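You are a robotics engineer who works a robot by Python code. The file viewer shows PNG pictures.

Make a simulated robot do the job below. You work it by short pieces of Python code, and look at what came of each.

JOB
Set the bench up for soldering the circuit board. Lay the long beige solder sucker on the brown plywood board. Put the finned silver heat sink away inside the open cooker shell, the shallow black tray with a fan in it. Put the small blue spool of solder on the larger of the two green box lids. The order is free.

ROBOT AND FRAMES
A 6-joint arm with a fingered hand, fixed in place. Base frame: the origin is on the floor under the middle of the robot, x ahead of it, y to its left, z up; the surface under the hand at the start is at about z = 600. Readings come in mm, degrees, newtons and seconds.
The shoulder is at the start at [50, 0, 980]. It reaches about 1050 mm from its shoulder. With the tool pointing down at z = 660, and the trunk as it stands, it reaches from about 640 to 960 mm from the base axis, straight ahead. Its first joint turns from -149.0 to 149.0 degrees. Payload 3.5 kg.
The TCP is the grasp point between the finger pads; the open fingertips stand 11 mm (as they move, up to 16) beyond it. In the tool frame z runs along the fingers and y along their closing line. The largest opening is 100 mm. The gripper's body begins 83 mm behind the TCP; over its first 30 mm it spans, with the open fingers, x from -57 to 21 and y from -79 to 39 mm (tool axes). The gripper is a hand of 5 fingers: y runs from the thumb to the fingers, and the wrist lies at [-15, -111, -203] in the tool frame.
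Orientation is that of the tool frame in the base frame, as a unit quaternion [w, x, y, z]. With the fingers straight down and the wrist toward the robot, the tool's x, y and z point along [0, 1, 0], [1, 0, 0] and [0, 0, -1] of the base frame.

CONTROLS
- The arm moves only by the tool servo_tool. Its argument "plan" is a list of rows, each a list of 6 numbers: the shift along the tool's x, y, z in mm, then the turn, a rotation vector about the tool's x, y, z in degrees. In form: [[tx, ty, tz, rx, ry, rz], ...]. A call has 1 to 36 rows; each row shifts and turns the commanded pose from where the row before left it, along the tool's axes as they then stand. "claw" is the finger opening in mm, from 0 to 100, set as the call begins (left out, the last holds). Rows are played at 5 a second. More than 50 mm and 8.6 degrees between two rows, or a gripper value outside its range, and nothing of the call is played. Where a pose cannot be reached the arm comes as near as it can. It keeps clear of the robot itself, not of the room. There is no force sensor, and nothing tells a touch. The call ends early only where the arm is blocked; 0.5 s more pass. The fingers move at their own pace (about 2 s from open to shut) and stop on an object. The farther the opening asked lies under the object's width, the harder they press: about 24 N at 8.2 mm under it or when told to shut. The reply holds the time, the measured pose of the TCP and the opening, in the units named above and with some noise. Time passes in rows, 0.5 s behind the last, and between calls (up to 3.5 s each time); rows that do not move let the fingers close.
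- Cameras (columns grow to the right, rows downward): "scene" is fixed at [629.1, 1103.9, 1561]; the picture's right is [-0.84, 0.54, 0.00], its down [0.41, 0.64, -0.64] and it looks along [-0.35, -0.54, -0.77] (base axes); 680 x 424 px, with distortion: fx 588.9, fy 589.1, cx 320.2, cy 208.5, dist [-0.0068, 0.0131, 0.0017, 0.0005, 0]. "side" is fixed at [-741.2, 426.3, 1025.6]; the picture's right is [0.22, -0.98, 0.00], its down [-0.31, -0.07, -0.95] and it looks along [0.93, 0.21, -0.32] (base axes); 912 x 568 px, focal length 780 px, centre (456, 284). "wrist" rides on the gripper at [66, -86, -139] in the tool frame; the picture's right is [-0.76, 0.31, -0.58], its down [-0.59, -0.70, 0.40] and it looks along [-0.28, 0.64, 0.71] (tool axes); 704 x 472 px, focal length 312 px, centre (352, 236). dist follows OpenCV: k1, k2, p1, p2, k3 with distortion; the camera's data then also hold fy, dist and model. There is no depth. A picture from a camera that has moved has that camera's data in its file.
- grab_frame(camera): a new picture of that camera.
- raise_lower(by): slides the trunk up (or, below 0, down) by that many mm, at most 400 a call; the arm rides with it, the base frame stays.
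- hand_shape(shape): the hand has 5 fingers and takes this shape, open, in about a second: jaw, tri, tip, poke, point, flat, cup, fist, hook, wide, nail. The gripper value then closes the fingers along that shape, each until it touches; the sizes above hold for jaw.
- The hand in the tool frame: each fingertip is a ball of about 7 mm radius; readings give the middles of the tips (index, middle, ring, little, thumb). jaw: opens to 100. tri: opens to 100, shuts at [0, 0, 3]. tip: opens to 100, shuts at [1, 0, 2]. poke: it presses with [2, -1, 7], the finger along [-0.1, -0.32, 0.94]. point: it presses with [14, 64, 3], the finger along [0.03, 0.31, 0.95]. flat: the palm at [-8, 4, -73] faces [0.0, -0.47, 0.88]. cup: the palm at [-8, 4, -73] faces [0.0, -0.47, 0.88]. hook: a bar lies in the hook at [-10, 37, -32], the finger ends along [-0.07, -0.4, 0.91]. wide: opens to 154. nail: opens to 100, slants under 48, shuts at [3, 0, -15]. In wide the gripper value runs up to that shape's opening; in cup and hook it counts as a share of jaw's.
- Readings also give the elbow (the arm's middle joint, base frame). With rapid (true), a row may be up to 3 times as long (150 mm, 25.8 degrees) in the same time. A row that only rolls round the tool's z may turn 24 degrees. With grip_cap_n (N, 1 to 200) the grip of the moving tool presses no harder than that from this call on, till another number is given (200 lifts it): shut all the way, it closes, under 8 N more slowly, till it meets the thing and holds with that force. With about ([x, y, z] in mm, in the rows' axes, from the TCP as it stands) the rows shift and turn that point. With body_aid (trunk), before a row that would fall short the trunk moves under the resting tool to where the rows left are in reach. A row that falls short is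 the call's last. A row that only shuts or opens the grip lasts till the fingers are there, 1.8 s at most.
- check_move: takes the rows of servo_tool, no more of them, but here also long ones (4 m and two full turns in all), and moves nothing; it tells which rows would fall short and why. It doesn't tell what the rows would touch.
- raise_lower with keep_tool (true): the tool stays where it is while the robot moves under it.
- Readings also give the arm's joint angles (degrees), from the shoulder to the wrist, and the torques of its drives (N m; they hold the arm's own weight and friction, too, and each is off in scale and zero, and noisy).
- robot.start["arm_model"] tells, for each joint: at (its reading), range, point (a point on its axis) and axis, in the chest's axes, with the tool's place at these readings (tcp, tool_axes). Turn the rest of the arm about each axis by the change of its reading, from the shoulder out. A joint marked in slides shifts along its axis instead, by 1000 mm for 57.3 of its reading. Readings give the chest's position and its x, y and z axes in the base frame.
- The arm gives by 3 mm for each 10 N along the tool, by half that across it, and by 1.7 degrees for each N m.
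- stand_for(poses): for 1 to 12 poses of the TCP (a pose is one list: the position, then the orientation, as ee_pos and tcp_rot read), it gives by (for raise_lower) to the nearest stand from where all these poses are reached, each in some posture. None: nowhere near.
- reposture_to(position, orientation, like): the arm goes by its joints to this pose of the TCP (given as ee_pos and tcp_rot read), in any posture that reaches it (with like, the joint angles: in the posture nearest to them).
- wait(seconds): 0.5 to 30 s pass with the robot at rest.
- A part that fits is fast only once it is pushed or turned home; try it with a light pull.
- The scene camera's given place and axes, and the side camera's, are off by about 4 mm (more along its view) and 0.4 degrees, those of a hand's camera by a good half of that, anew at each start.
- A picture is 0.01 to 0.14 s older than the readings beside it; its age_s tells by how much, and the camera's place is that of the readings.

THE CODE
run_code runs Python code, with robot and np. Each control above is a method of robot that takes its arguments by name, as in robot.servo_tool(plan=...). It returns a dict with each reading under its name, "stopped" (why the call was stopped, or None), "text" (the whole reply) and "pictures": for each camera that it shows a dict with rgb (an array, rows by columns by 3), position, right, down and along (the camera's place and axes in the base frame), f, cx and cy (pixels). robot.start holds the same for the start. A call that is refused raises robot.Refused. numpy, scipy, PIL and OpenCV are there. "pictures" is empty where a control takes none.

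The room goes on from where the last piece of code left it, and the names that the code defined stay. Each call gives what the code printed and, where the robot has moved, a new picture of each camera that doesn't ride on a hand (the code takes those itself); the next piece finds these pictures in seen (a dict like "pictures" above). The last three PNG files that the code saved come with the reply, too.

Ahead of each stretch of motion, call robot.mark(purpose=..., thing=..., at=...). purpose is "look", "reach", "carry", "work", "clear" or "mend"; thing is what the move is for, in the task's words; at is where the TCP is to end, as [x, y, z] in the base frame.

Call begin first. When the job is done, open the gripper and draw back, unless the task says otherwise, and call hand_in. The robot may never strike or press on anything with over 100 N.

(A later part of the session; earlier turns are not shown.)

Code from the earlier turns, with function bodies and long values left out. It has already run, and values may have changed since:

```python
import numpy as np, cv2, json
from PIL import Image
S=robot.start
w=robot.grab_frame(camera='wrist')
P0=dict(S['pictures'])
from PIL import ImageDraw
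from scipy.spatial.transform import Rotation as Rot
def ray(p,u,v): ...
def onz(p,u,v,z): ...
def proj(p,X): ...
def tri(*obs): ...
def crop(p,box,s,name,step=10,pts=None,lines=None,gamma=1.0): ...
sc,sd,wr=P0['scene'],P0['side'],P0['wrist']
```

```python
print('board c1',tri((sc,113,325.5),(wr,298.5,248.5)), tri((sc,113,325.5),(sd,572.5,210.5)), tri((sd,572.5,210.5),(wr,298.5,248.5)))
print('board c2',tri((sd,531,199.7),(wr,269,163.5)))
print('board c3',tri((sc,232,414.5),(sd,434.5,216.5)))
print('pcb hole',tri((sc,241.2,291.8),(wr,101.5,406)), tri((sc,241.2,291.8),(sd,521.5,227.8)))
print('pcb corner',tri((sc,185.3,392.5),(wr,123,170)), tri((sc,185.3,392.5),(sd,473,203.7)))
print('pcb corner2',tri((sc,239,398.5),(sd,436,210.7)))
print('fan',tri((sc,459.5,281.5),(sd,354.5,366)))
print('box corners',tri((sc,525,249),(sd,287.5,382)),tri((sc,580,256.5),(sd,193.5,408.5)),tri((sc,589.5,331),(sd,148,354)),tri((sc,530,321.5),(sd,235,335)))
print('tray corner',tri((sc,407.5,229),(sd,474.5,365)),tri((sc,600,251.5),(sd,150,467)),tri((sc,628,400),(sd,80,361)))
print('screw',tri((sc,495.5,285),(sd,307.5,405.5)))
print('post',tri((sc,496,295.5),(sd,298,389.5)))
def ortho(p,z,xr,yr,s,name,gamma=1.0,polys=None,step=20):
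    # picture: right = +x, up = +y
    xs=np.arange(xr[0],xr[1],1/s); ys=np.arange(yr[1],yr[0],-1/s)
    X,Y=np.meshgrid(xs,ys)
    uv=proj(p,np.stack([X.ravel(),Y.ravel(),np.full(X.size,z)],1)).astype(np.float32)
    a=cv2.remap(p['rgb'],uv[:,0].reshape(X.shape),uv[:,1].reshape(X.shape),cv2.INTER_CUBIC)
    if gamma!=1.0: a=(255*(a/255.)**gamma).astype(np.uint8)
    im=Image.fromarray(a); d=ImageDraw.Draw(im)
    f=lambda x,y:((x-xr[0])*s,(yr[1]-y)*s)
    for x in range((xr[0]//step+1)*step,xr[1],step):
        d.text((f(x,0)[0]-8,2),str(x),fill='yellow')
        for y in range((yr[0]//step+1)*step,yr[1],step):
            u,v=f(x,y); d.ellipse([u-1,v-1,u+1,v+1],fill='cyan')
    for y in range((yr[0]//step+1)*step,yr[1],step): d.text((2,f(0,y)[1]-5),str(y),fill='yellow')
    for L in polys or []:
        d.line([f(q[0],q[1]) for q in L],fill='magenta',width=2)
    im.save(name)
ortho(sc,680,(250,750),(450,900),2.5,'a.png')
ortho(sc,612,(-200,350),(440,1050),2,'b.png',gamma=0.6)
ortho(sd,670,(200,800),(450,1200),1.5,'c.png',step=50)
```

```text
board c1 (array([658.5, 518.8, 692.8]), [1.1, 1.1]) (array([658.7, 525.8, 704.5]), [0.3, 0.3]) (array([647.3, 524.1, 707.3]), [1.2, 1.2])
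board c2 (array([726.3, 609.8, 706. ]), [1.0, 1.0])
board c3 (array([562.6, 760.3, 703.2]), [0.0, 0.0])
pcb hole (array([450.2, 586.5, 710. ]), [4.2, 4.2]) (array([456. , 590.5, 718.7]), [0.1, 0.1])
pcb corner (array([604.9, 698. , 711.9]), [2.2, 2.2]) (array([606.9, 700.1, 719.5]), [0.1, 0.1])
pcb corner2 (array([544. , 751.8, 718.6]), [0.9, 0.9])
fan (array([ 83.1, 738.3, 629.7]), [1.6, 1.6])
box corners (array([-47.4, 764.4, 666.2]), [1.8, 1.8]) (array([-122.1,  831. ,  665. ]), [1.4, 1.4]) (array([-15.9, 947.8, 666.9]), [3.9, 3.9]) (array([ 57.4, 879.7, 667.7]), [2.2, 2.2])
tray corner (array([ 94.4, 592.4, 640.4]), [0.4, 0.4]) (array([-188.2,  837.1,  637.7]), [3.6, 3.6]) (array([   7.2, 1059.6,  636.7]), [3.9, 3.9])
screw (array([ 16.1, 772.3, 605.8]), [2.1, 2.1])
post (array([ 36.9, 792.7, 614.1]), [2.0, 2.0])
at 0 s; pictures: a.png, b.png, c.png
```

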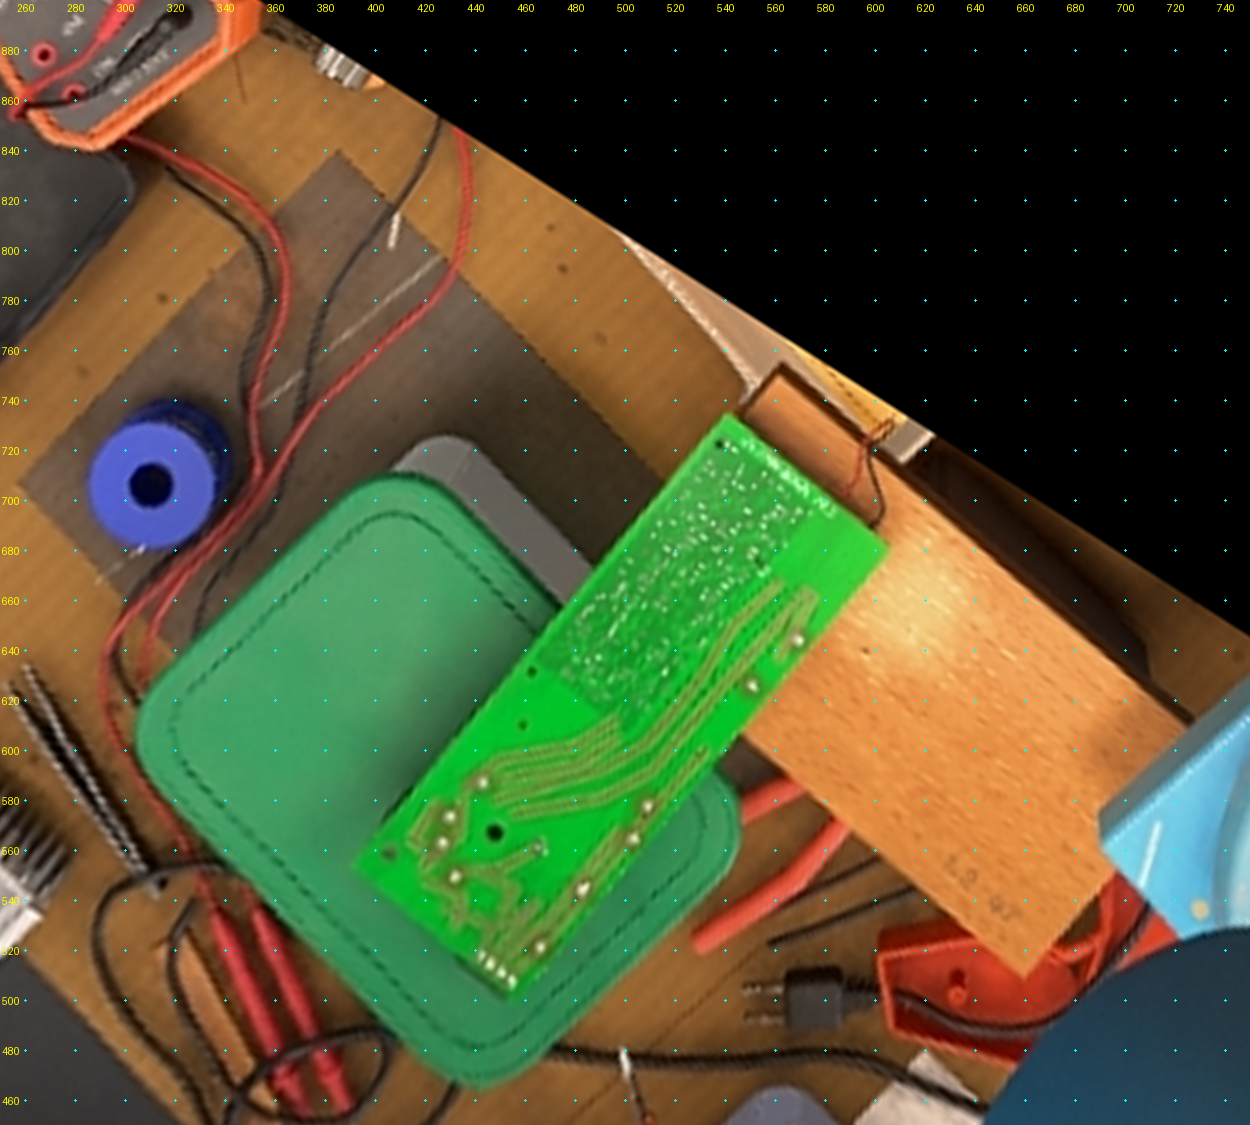

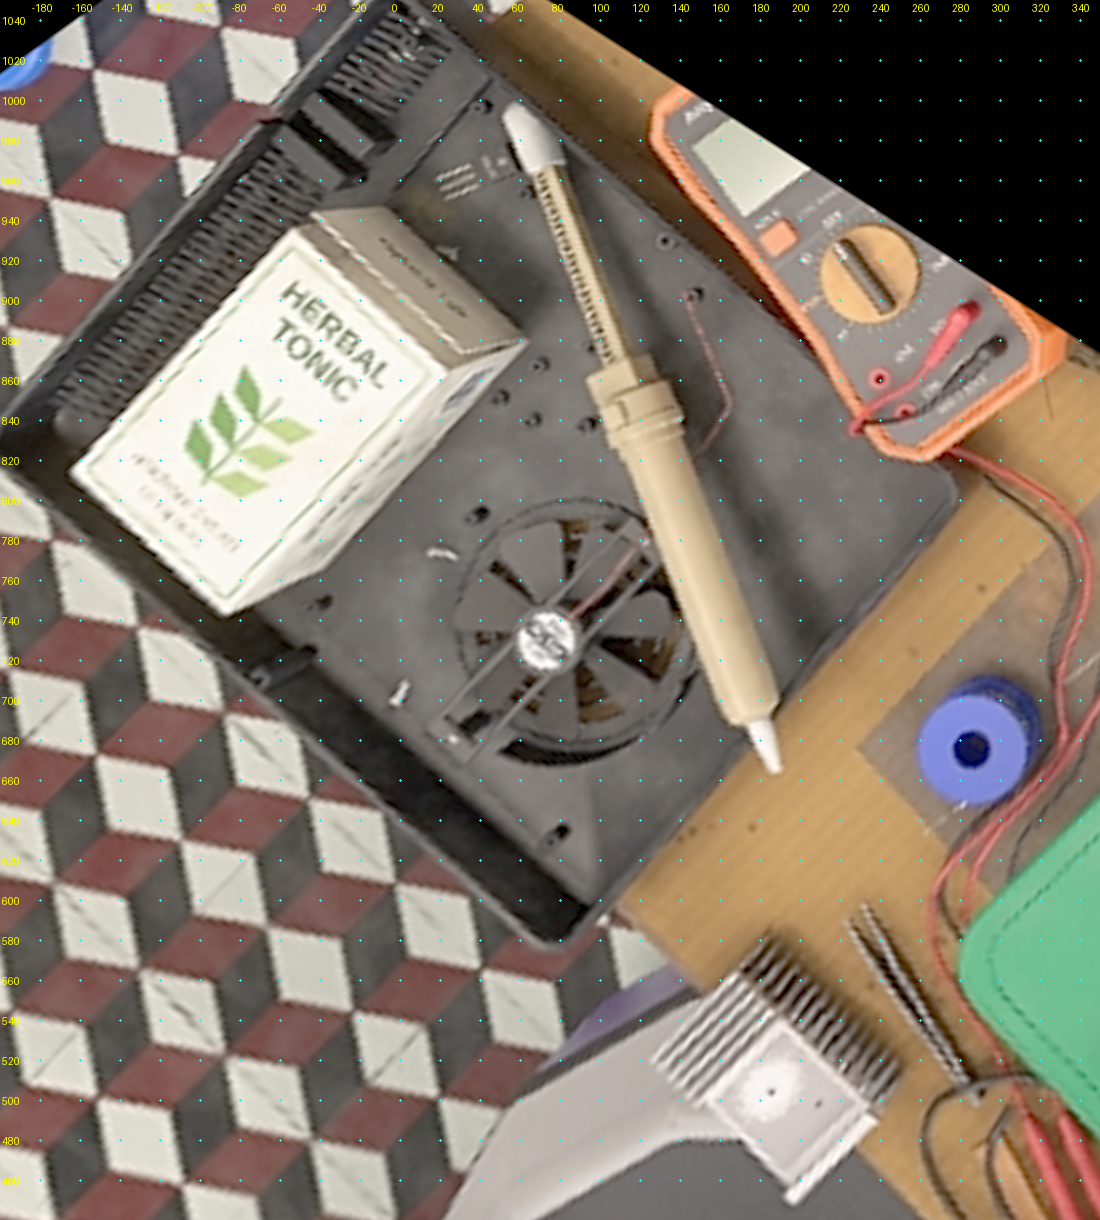

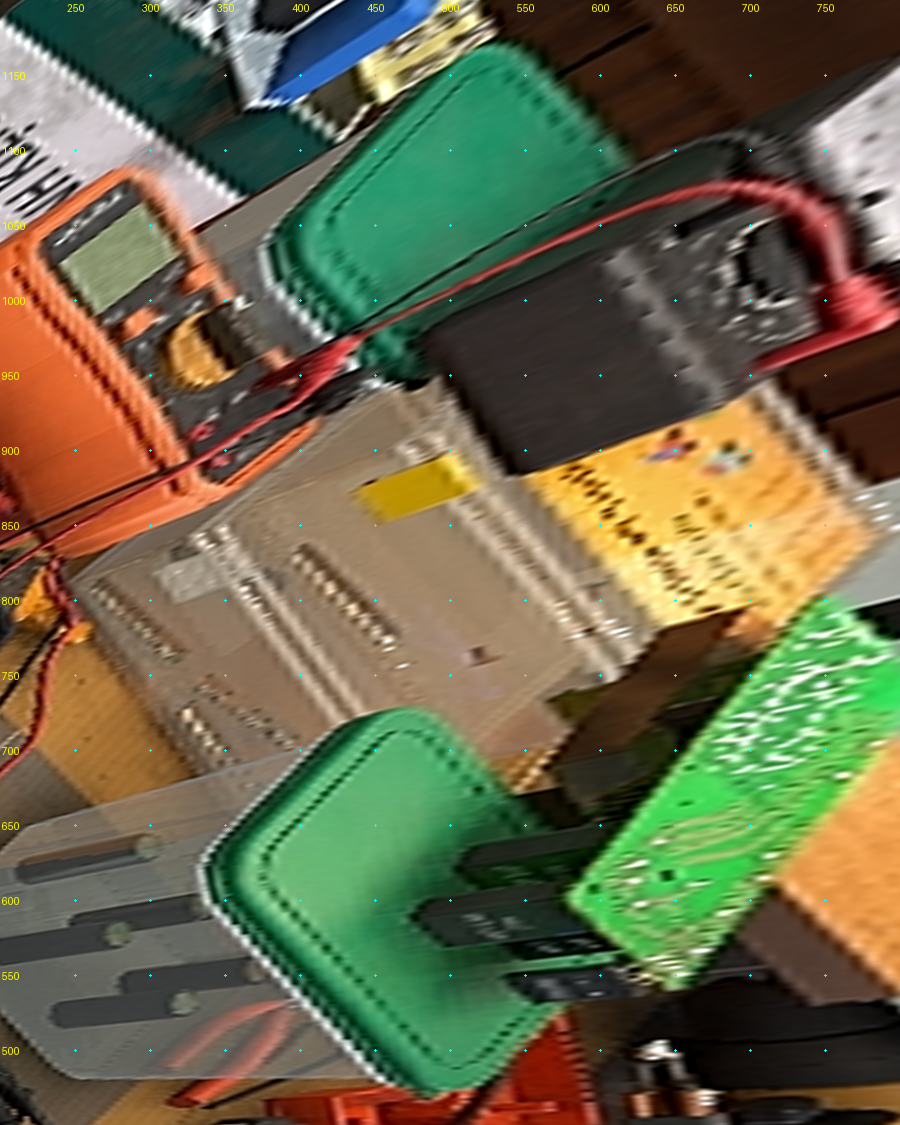

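```python
print('blue corner',tri((sc,106,359),(sd,524,167.5)),tri((sc,106,359),(wr,262,142)))
crop(sd,(440,0,700,190),5,'a.png',step=20)
crop(sc,(0,215,140,424),5,'b.png',step=20)
def Rdown(h):
    h=np.radians(h); y=np.array([np.cos(h),np.sin(h),0]); z=np.array([0,0,-1.]); return np.stack([np.cross(y,z),y,z],1)
def q_of(R):
    q=Rot.from_matrix(R).as_quat(); return [float(q[3]),float(q[0]),float(q[1]),float(q[2])]
def R_of(q): return Rot.from_quat([q[1],q[2],q[3],q[0]]).as_matrix()
for nm,p,h in [('sucker',[150,810,635],25),('sucker place',[625,620,720],-40),('spool',[289,680,612],55),('lid',[370,630,700],50),('hs',[190,520,615],48),('hs2',[190,520,615],228),('tray',[195,810,625],48),('tray2',[195,810,625],138)]:
    r=robot.stand_for(poses=[list(p)+q_of(Rdown(h))]); print(nm,r['text'])
AM=S['arm_model']
def fk(q):
    R=np.eye(3);t=np.zeros(3);pts=[]
    for i in range(7):
        a=np.array(AM['axis'][i]);p=np.array(AM['point'][i]);d=q[i]-AM['at'][i]
        pts.append(R@p+t)
        if np.linalg.norm(a)<.5: continue
        a=a/np.linalg.norm(a)
        if AM['slides'][i]: t=t+R@a*d*1000/57.3
        else:
            Ri=Rot.from_rotvec(a*np.radians(d)).as_matrix(); t=t+R@(p-Ri@p); R=R@Ri
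    return R@np.array(AM['tcp'])+t, R@np.array(AM['tool_axes']).T, pts
print(fk(AM['at']))
```

```text
blue corner (array([683.4, 619.9, 775.1]), [0.3, 0.3]) (array([682.3, 620.8, 773.7]), [2.2, 2.2])
sucker by: -100.0
sucker place by: None
spool by: 0.0
lid by: 0.0
hs by: 100.0
hs2 by: 0.0
tray by: -100.0
tray2 by: None
(array([ 530.4,  517.2, -108.1]), array([[-6.0e-04,  1.0e+00,  1.0e-04],
       [ 1.0e+00,  6.0e-04,  2.9e-03],
       [ 2.9e-03,  1.0e-04, -1.0e+00]]), [array([  49.7,   -1.6, -129.7]), array([49.7, -1.9,  0.3]), array([260.3, 285.1,  54.2]), array([360.7, 421.8,  79.8]), array([360.7, 421.8,  79.8]), array([419.2, 501.5,  94.8]), array([458.3, 501.7,  42.9])])
at 0 s; pictures: scene, side, a.png, b.png
```

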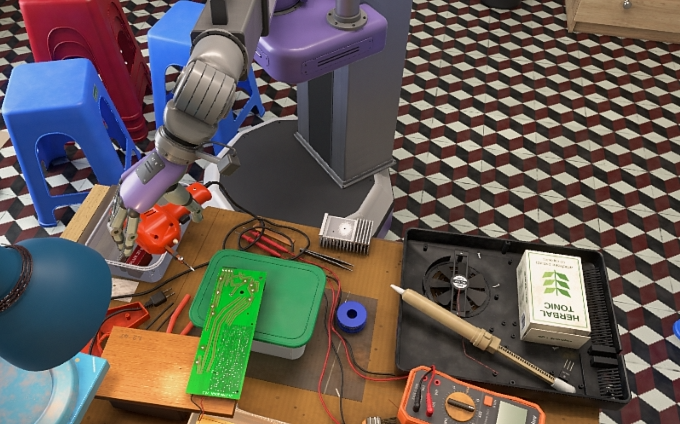

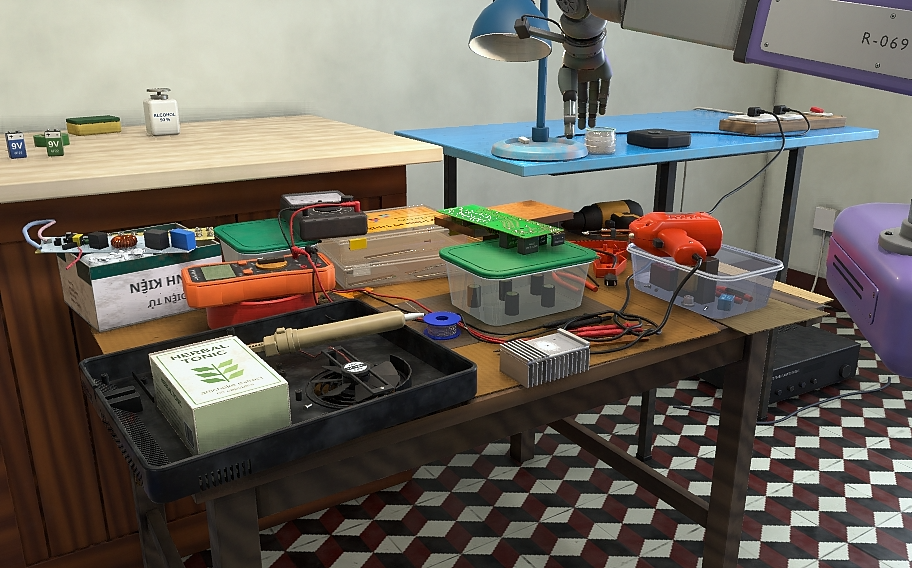

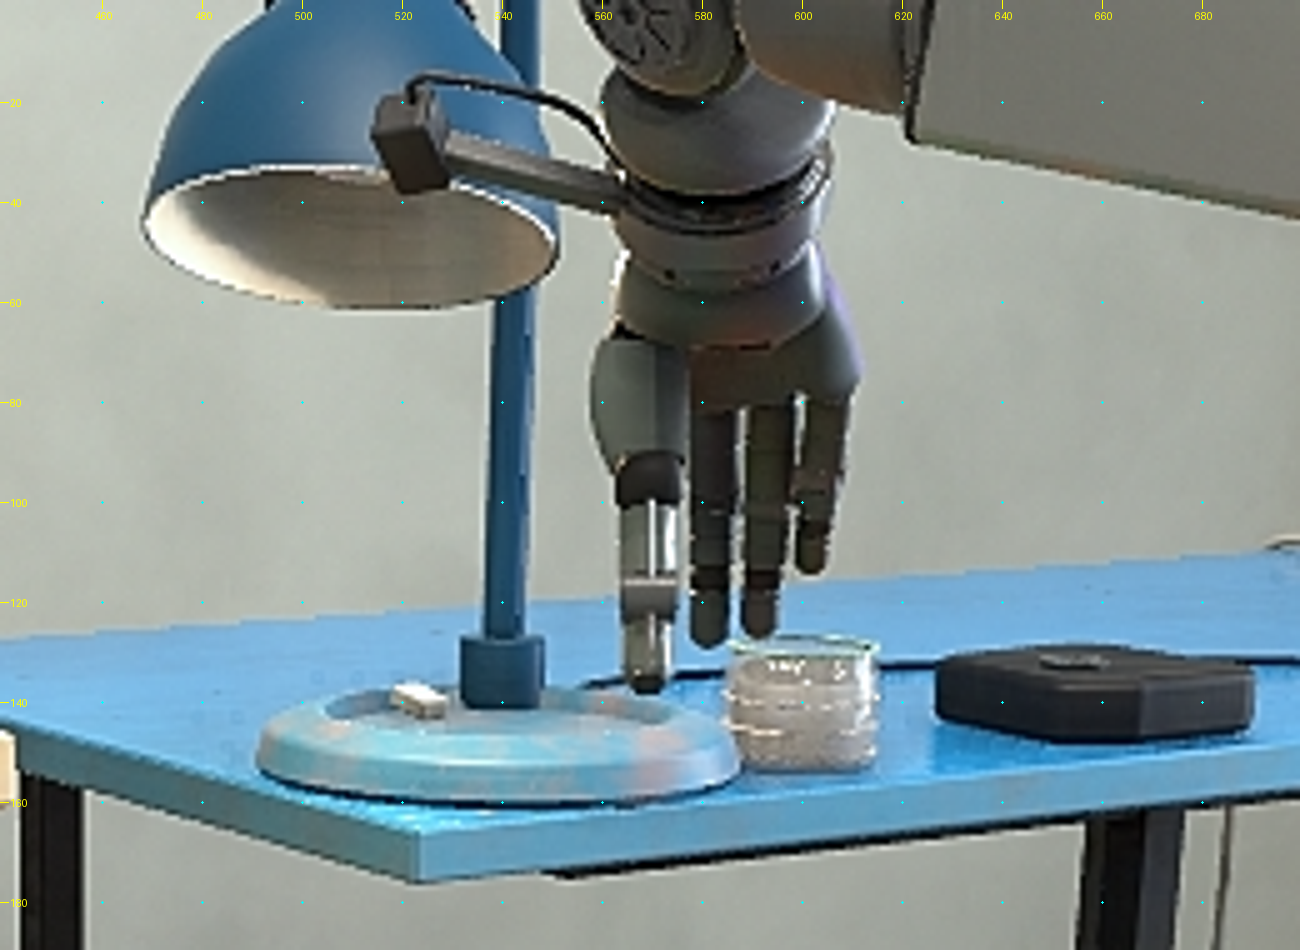

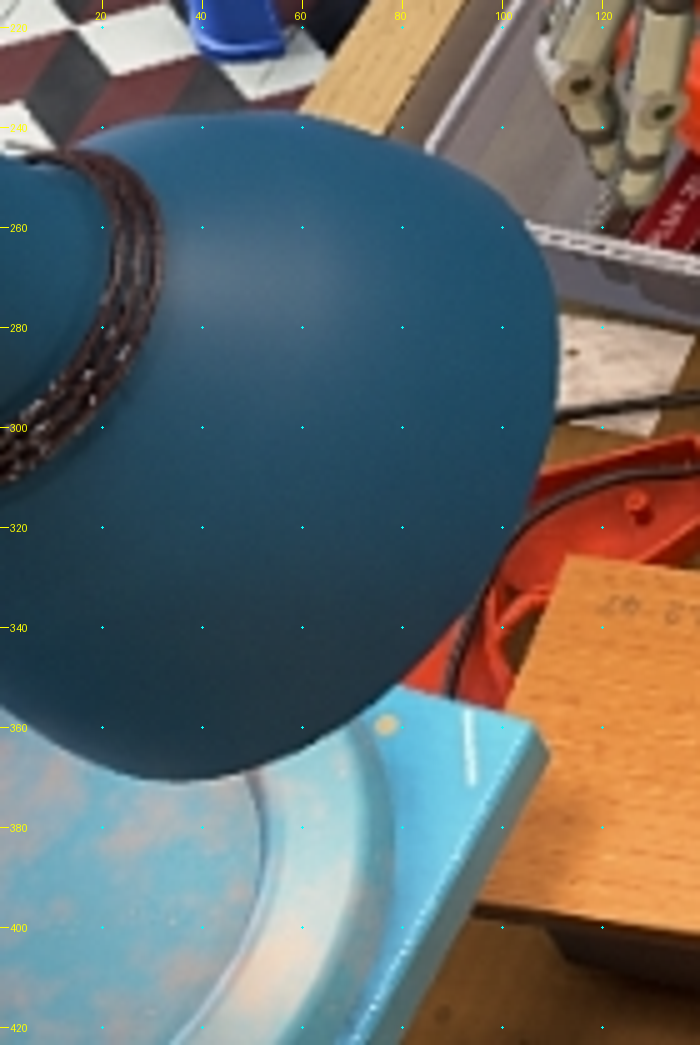

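```python
from scipy.optimize import least_squares
from scipy.spatial.transform import Slerp
print('lamp',tri((sc,62,308),(sd,509.5,47)))
print('plastic box', tri((sc,193,412),(sd,438,228)))
lo=np.array([r[0] for r in AM['range']]);hi=np.array([r[1] for r in AM['range']])
act=[0,1,3,4,5,6]
def ik(p,R,q0,chest=979.4):
    pc=np.array(p,float)-np.array([-0.7,1.3,chest])
    def res(x):
        q=np.zeros(7);q[act]=x; t,Rr,_=fk(q)
        return np.r_[t-pc,300*Rot.from_matrix(R.T@Rr).as_rotvec()]
    r=least_squares(res,np.array(q0,float)[act]); q=np.zeros(7);q[act]=r.x
    return q.round(1), bool(np.all(q>=lo-1e-6) and np.all(q<=hi+1e-6)) and r.cost<1
def Rt(h,tilt=0,roll=0):
    # y heading h; tilt>0: fingers point toward tool +x; roll>0: fingers point toward tool +y
    return Rdown(h)@Rot.from_euler('y',tilt,degrees=True).as_matrix()@Rot.from_euler('x',-roll,degrees=True).as_matrix()
q0=S['joint angles']
for ch in (979.4,):
  for nm,p,R in [('pre',[150,810,760],Rt(25)),('sucker',[150,810,635],Rt(25)),('sucker place',[612,632,722],Rt(-25,7)),('sucker place',[612,632,722],Rt(-35,7)),('sucker place hi',[612,632,800],Rt(-25,7)),('spool',[289,680,612],Rt(55)),('lid',[370,630,700],Rt(50)),('hs',[190,520,615],Rt(48)),('hs',[190,520,700],Rt(48)),('tray',[195,810,625],Rt(48)),('tray2',[195,810,625],Rt(138)),('tray3',[195,810,625],Rt(-42))]:
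    print(ch,nm,ik(p,R,q0,ch))
def rows_between(p0,R0,poses):
    rows=[];p=np.array(p0,float);R=R0
    for p1,R1 in poses:
        p1=np.array(p1,float)
        rows.append([float(x) for x in np.r_[R.T@(p1-p),np.degrees(Rot.from_matrix(R.T@R1).as_rotvec())]]);p,R=p1,R1
    return rows
r=robot.check_move(plan=rows_between(S['ee_pos'],R_of(S['tcp_rot']),[([150,810,760],Rt(25)),([150,810,635],Rt(25)),([150,810,800],Rt(25)),([612,632,800],Rt(-25,7)),([612,632,722],Rt(-25,7))]));print(r['text'])
```

```text
lamp (array([690.5, 656.6, 984.3]), [4.6, 4.6])
plastic box (array([601.5, 741.5, 683.2]), [23.5, 23.5])
979.4 pre (array([-89.5,  88.6,   0. ,  15.5, -34.4, -73.9,  69.9]), np.True_)
979.4 sucker (array([-89.5,  79.2,   0. ,  16.2, -36.4, -66.2,  75.7]), np.True_)
979.4 sucker place (array([-55.3,  85.6,   0. ,  17.5, -36.7, -75.2,  88.9]), np.True_)
979.4 sucker place (array([-55.9,  85.7,   0. ,  18.5, -37.6, -81.7,  97.5]), np.True_)
979.4 sucker place hi (array([-55.3,  91.4,   0. ,  17.4, -35.9, -79.8,  85.5]), np.True_)
979.4 spool (array([-72. ,  74.8,   0. ,   8.7, -15.8, -40.2,  25.9]), np.True_)
979.4 lid (array([-64. ,  82.5,   0. ,   6.9, -11.5, -47.1,  19.2]), np.True_)
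979.4 hs (array([-79.7,  69.5,   0. ,  -0.9, -29. , -40.7,  49.1]), False)
979.4 hs (array([-79.7,  79.9,   0. ,  -2.2, -24.4, -50. ,  42.5]), False)
979.4 tray (array([-83.4,  78. ,   0. ,  14.8, -27.1, -49.9,  47.9]), np.True_)
979.4 tray2 (array([-72.3,  78.9,   0. ,  18.3,  36.6, -66.8, -76.9]), np.True_)
979.4 tray3 (array([ -86.5,   80. ,    0. ,   23.4,  -28.9, -103.5,  127.6]), False)
every row is in reach
fingertips at the last pose, as now bent (base frame): [[665.0, 613.0, 724.0], [660.0, 597.0, 718.0], [652.0, 582.0, 720.0], [641.0, 567.0, 739.0], [560.0, 655.0, 720.0]]
at 0 s; pictures: scene, side
```

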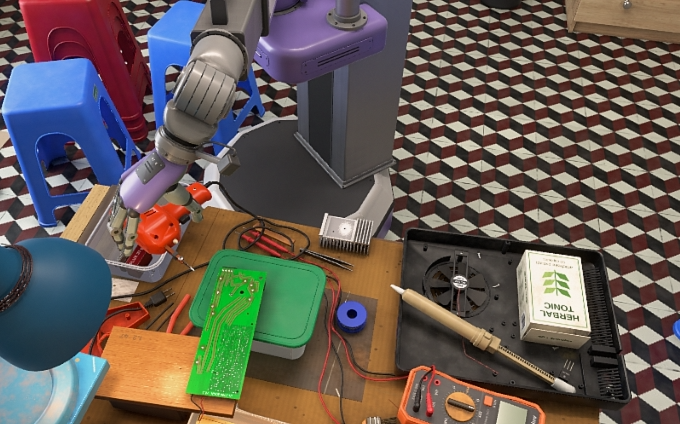

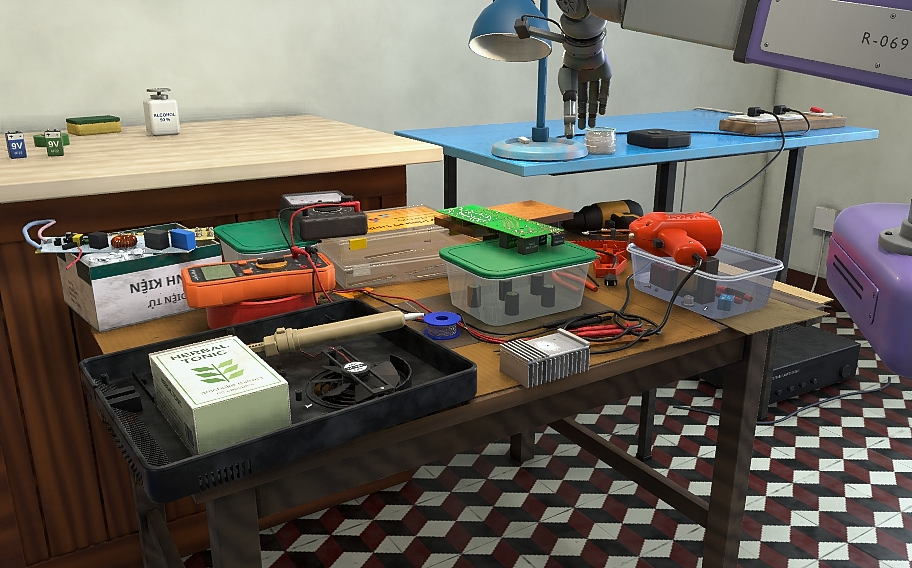

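```python
crop(sc,(380,270,520,370),10,'a.png',gamma=0.8)
crop(sd,(240,300,430,370),8,'b.png',gamma=0.8)
```

```text
at 0 s; pictures: a.png, b.png
```

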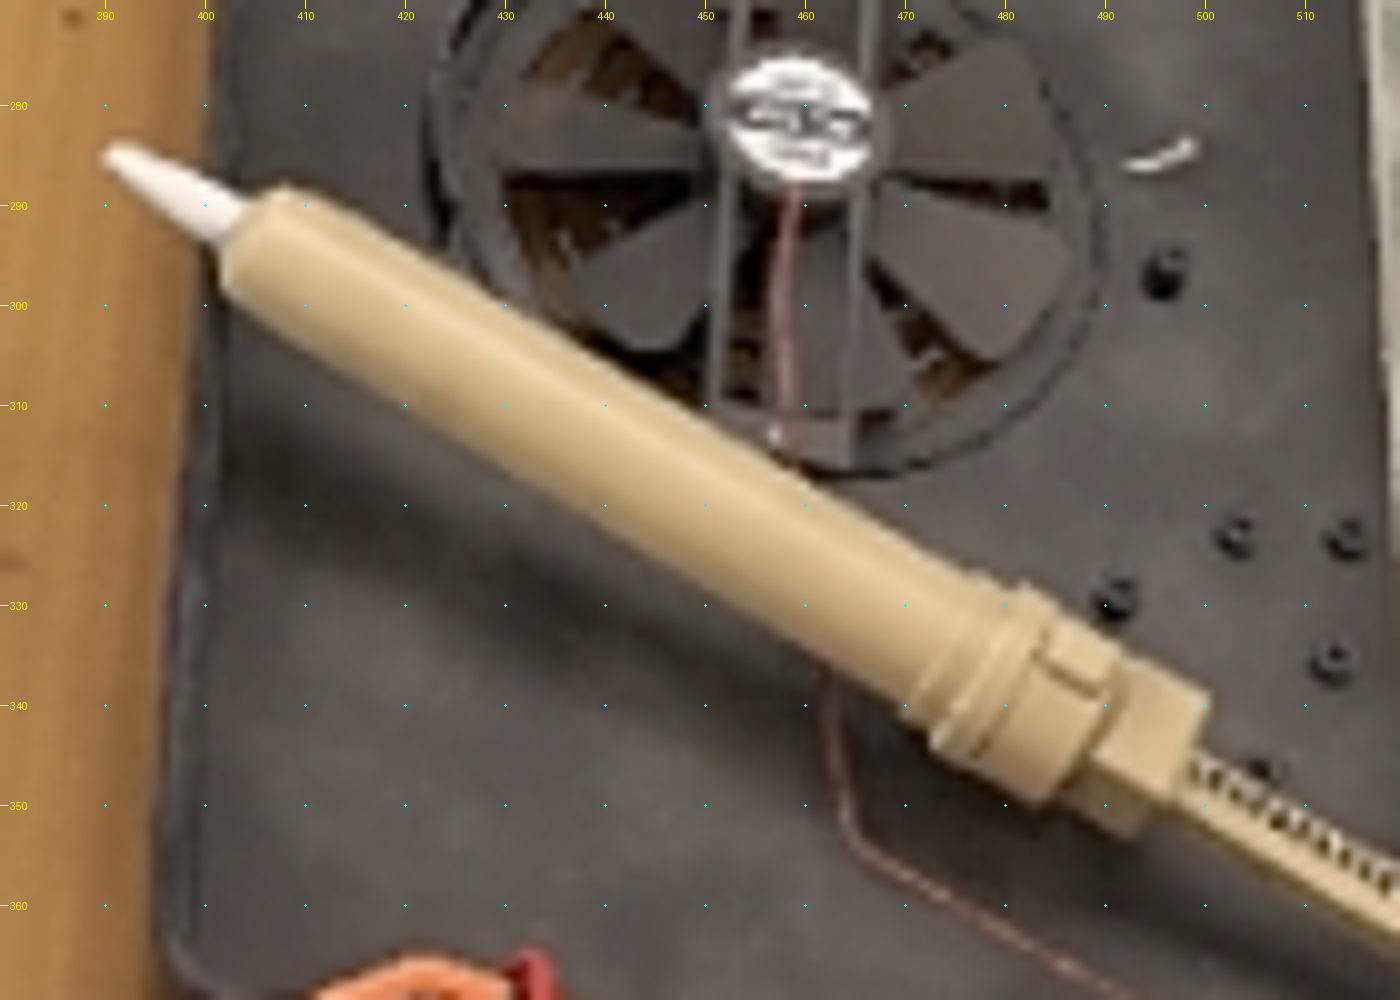

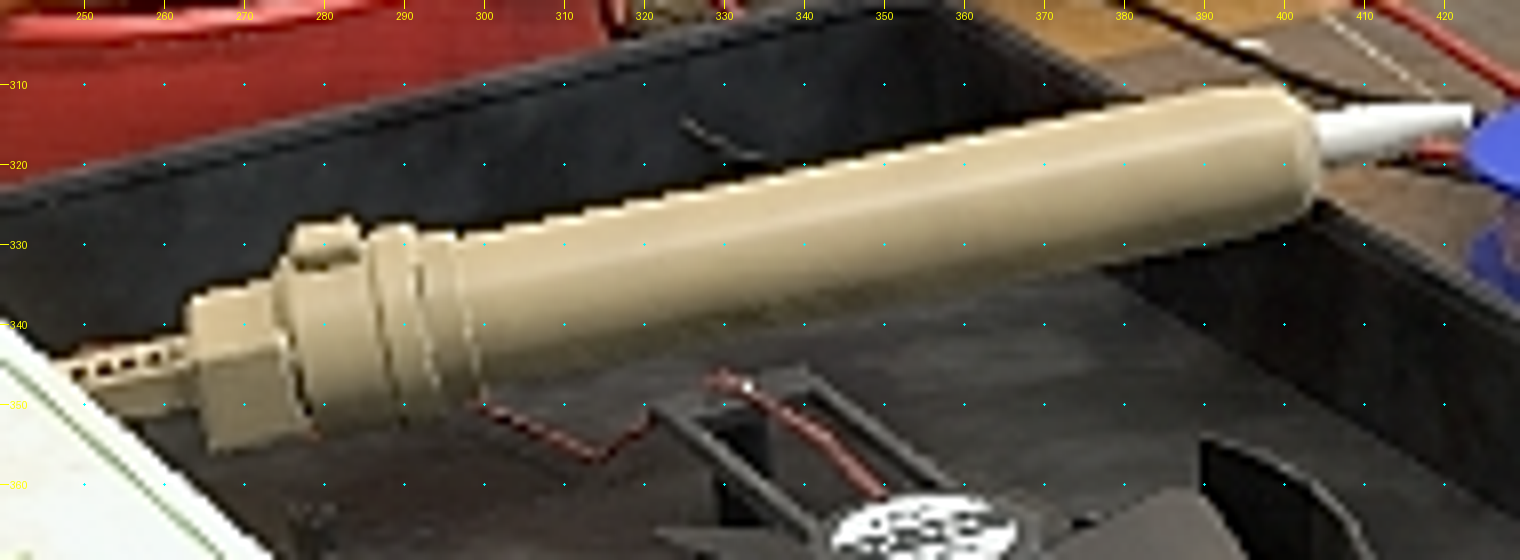

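```python
def fit_cyl(obs,p0,d0,r0):
    rays=[ray(p,u,v) for p,u,v in obs]
    p0=np.array(p0,float);d0=np.array(d0,float);d0/=np.linalg.norm(d0)
    e1=np.cross(d0,[0,0,1]);e1/=np.linalg.norm(e1);e2=np.cross(e1,d0)
    def mk(x):
        d=d0+x[2]*e1+x[3]*e2; return p0+x[0]*e1+x[1]*e2,d/np.linalg.norm(d)
    def res(x):
        p,d=mk(x);o=[]
        for a,b in rays:
            n=np.cross(d,b);n/=np.linalg.norm(n);o.append(abs((a-p)@n)-x[4])
        return o
    r=least_squares(res,[0,0,0,0,r0]);p,d=mk(r.x);return p,d,r.x[4],np.round(r.fun,1)
obs=[(sc,412,289.5),(sc,440,305.2),(sc,470,323),(sc,404,299.8),(sc,435,318.8),(sc,467,338.4),
     (sd,392,310.2),(sd,350,318.5),(sd,302,328),(sd,395,328.8),(sd,350,338.5),(sd,302,348.7)]
pa,da,ra,e=fit_cyl(obs,[150,810,640],[-.42,.9,-.12],13);print(pa,da,ra,e)
tip=np.array([208.8,685.6,655.7]); tip=pa+da*((tip-pa)@da);print('tip',tip)
def s_on(p,u,v,a=None,d=None):
    a=tip if a is None else a; d=da if d is None else d
    o,b=ray(p,u,v); x=np.linalg.lstsq(np.stack([d,-b],1),o-a,rcond=None)[0]; return round(x[0],1),(a+d*x[0]).round(1)
for nm,u,v in [('barrel start',404,292.5),('collar start',473.5,333),('collar end',486.5,342),('hex end',497,347.5),('knob start',552,381),('end',574.5,391)]: print(nm,s_on(sc,u,v))
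print('heading',np.degrees(np.arctan2(da[1],da[0])),'slope',np.degrees(np.arcsin(da[2])))
print('fan bridge end',tri((sc,457,313),(sd,333,347.7)))
for s in (130,140,150,160): print(s,tip+da*s)
```

```text
[149.14039002 809.38134207 638.36870044] [-0.42450812  0.89558059 -0.13314751] 12.640590174131134 [-1.2  0.2  0.1 -0.9 -0.3  0.3 -0.1  0.3  0.7 -0.1  0.3  0.6]
tip [207.93042448 685.3525866  656.80826884]
barrel start (np.float64(27.1), array([196.4, 709.6, 653.2]))
collar start (np.float64(164.7), array([138. , 832.8, 634.9]))
collar end (np.float64(190.7), array([127. , 856.1, 631.4]))
hex end (np.float64(210.0), array([118.8, 873.4, 628.8]))
knob start (np.float64(312.0), array([ 75.5, 964.8, 615.3]))
end (np.float64(349.6), array([ 59.5, 998.4, 610.3]))
heading 115.36110430833227 slope -7.651512811216295
fan bridge end (array([131.5, 785.7, 629.1]), [0.9, 0.9])
130 [152.74436882 801.77806358 639.49909293]
140 [148.49928761 810.7338695  638.16761786]
150 [144.25420641 819.68967542 636.83614279]
160 [140.0091252  828.64548135 635.50466772]
at 0 s; pictures: none, as the robot has not moved
```

```python
from scipy.interpolate import CubicSpline, PchipInterpolator
last=dict(S)
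def cur(): return np.array(last['ee_pos'],float),R_of(last['tcp_rot'])
def path(wps,vmax=42,wmax=7,acc=14,vend=None,corner=35):
    """wps: list of (p,R). Rounded polyline from the present pose, eased; returns poses, one per row."""
    p0,R0=cur(); Ps=[p0]+[np.array(w[0],float) for w in wps]; Rs=[R0]+[w[1] for w in wps]
    L=[max(np.linalg.norm(Ps[i+1]-Ps[i]),np.degrees(Rot.from_matrix(Rs[i].T@Rs[i+1]).magnitude())*vmax/wmax,1e-3) for i in range(len(wps))]
    s=np.r_[0,np.cumsum(L)]; sl=Slerp(s,Rot.from_matrix(Rs)); PP=np.array(Ps)
    lin=lambda t:np.array([np.interp(t,s,PP[:,k]) for k in range(3)])
    def pos(t):
        for i in range(1,len(s)-1):
            c=min(corner,L[i-1]/2,L[i]/2)
            if abs(t-s[i])<c:
                u=(t-s[i]+c)/(2*c); return (1-u)**2*lin(s[i]-c)+2*u*(1-u)*PP[i]+u*u*lin(s[i]+c)
        return lin(t)
    dec=acc if vend is None else vend
    ss=np.linspace(0,s[-1],2001); sm=(ss[1:]+ss[:-1])/2
    v=np.minimum(vmax,np.minimum(np.sqrt(2*acc*sm),np.sqrt(2*dec*(s[-1]-sm))))
    T=np.r_[0,np.cumsum(np.diff(ss)/v)]; n=max(1,int(np.ceil(T[-1])))
    ts=np.interp(np.linspace(0,T[-1],n+1)[1:],T,ss)
    return [(pos(t),sl(min(t,s[-1])).as_matrix()) for t in ts]
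def show(r):
    p,R=cur()
    print('t',r['clock'],'stopped',r['stopped'],'pos',r['ee_pos'],'head %.1f'%np.degrees(np.arctan2(R[1,1],R[0,1])),'zaxis',R[:,2].round(3),'w',r['gripper_width'])
    print(' tips',r['fingertips']);print(' q',r['joint angles'],'tau',r['joint torques'],'chest',r['chest position'])
def go(wps,claw=None,check=True,extra={},**kw):
    global last
    poses=path(wps,**kw); p0,R0=cur(); rows=rows_between(p0,R0,poses)
    assert len(rows)<=36,len(rows)
    if check:
        c=robot.check_move(plan=rows)
        if not c['text'].startswith('every row'): print(c['text']); raise RuntimeError('out of reach')
    a=dict(plan=rows,**extra)
    if claw is not None:a['claw']=claw
    r=robot.servo_tool(**a); last=r; print(len(rows),'rows'); show(r); return r
def grip(claw,n=1,**extra):
    global last
    r=robot.servo_tool(plan=[[0]*6]*n,claw=claw,**extra); last=r; show(r); return r
def pic(c): return robot.grab_frame(camera=c)['pictures'][c]
def save2(p,name,s=2):
    im=Image.fromarray(p['rgb']); im.resize((im.width*s,im.height*s),Image.BICUBIC).save(name)
G1=tip+da*150; H1=25.4
robot.mark(purpose='reach',thing='solder sucker',at=[float(G1[0]),float(G1[1]),float(G1[2]+2.5)])
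r=go([([G1[0]+40,G1[1]-30,790],Rt(H1-2)),([G1[0],G1[1],735],Rt(H1))],claw=52)
print(r['text'])
w1=pic('wrist'); save2(w1,'a.png')
```

```text
16 rows
t 4.5 stopped None pos [143.9, 817.7, 736.2] head 25.6 zaxis [ 0.005 -0.008 -1.   ] w 53.9
 tips [[6.4, 31.9, 3.8], [-11.6, 34.1, 3.9], [-26.7, 33.3, 0.7], [-43.7, 35.3, -13.0], [0.2, -34.2, 3.6]]
 q [-90.0, 87.0, 0.0, 15.8, -34.9, -72.6, 70.8] tau [0.2, 19.79, 0.56, -1.34, -0.42, 0.22, 0.17] chest [-2.1, 3.2, 980.8]
clock: 4.5
ee_pos: [143.9, 817.7, 736.2]
tcp_rot: [0.004, 0.533, 0.846, -0.002]
gripper_width: 53.9
shape: jaw
fingertips: [[6.4, 31.9, 3.8], [-11.6, 34.1, 3.9], [-26.7, 33.3, 0.7], [-43.7, 35.3, -13.0], [0.2, -34.2, 3.6]]
joint angles: [-90.0, 87.0, 0.0, 15.8, -34.9, -72.6, 70.8]
joint torques: [0.2, 19.79, 0.56, -1.34, -0.42, 0.22, 0.17]
elbow: [51.6, 653.4, 942.4]
joints allow a turn about the tool's z of: [30.0, -130.0]
trunk travel left (down, up): [-475.0, 235.0]
chest position: [-2.1, 3.2, 980.8]
chest axes: [[1.0, 0.0, 0.0006], [0.0, 1.0, -0.0025], [-0.0006, 0.0025, 1.0]]
at 5 s; pictures: scene, side, a.png
```

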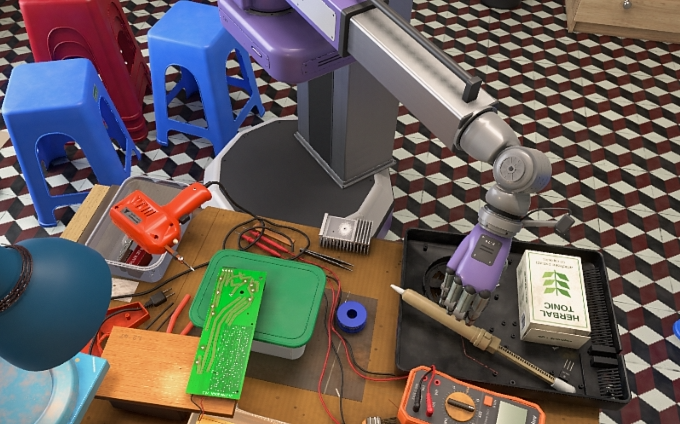

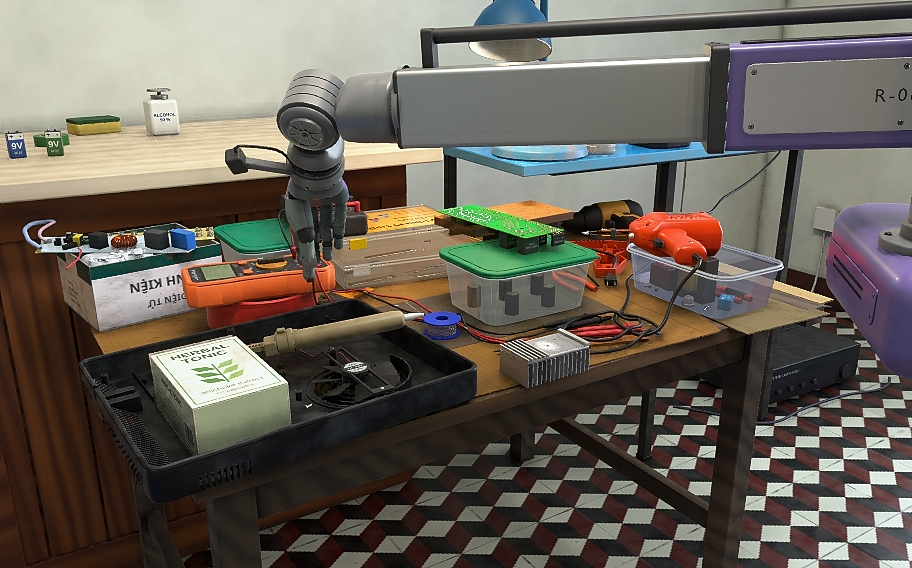

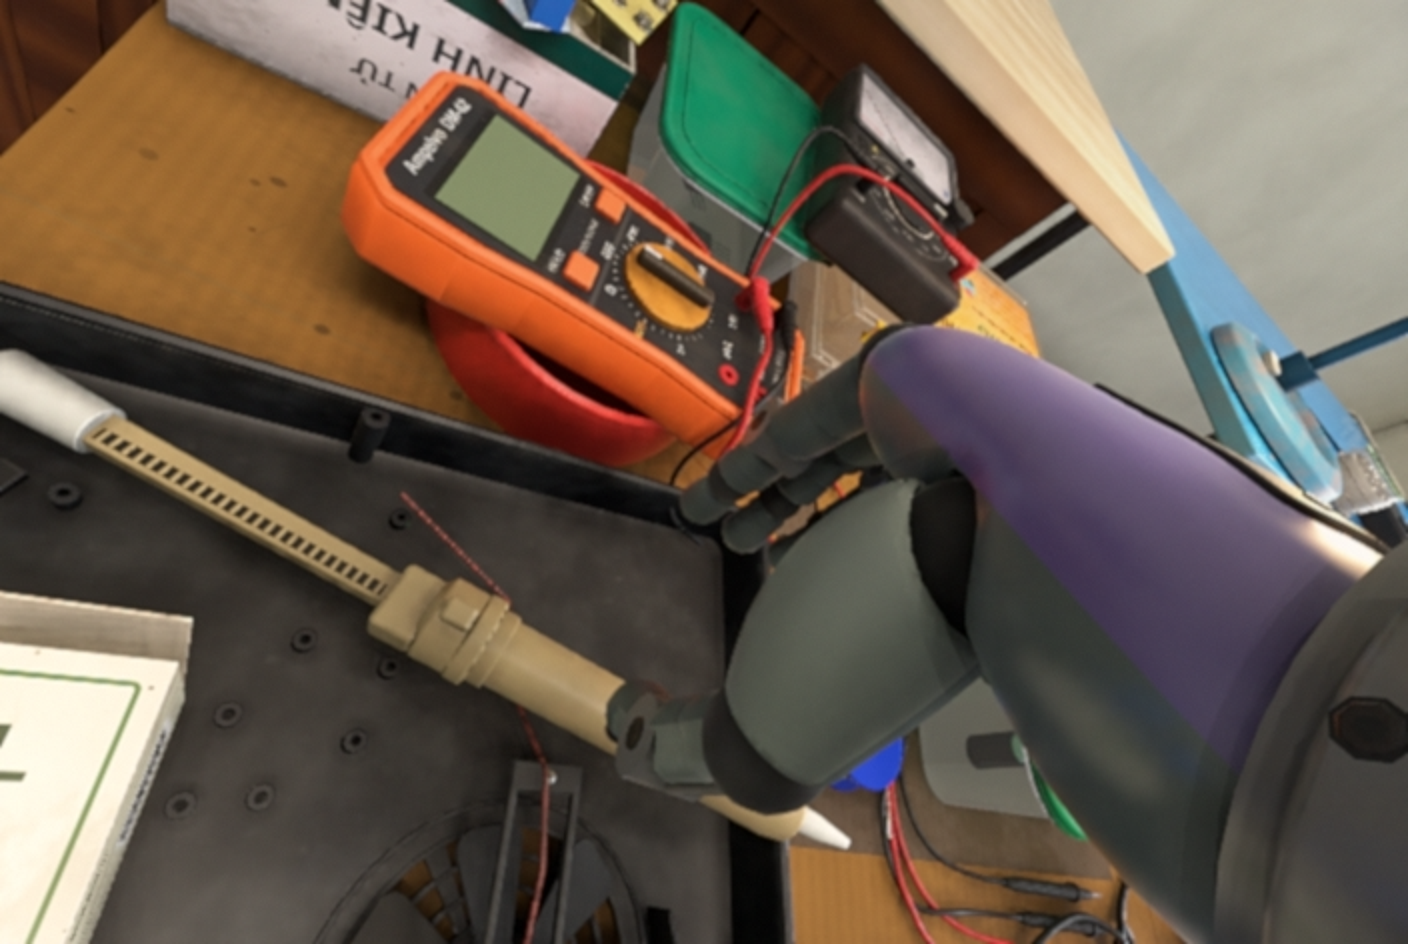

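```python
def tips_w():
    p,R=cur(); return np.array(last['fingertips'])@R.T+p
yv=Rt(H1)[:,1]
crop(w1,(150,240,450,472),5,'a.png',step=20,pts=np.vstack([[tip,G1,tip+da*164.7,tip+da*210],tips_w()]),lines=[[tip,tip+da*350]])
print('far lid corners',tri((w1,341,2),(sd,214,229)),tri((w1,333,72),(sd,238,248)))
print('tip',tri((w1,425,422.5),(sc,390.3,284.8)),tri((w1,425,422.5),(sd,423.2,314)))
print('bridge',tri((w1,276,388.5),(sc,457,313)),tri((w1,276,388.5),(sd,333,347.7)))
ortho(w1,680,(250,700),(800,1250),2,'b.png',step=50)
sc1,sd1=seen['scene'],seen['side']
im1=crop(sc1,(430,250,520,340),8,'c1.png',pts=tips_w());crop(sd1,(270,200,360,290),8,'c2.png',pts=tips_w())
def hcat(names,out):
    ims=[Image.open(n) for n in names];W=sum(i.width for i in ims);H=max(i.height for i in ims);o=Image.new('RGB',(W,H));x=0
    for i in ims:o.paste(i,(x,0));x+=i.width
    import os
    for n in names: os.remove(n)
    o.save(out)
hcat(['c1.png','c2.png'],'c.png')
```

```text
far lid corners (array([ 458.4, 1130.6,  685. ]), [1.2, 1.2]) (array([ 318. , 1005.2,  697.8]), [5.6, 5.6])
tip (array([205.2, 677.9, 651.7]), [4.6, 4.6]) (array([196.4, 681.9, 661.8]), [1.9, 1.9])
bridge (array([126.7, 779.1, 619.7]), [2.4, 2.4]) (array([121.2, 781.3, 634.2]), [1.2, 1.2])
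at 5 s; pictures: a.png, b.png, c.png
```

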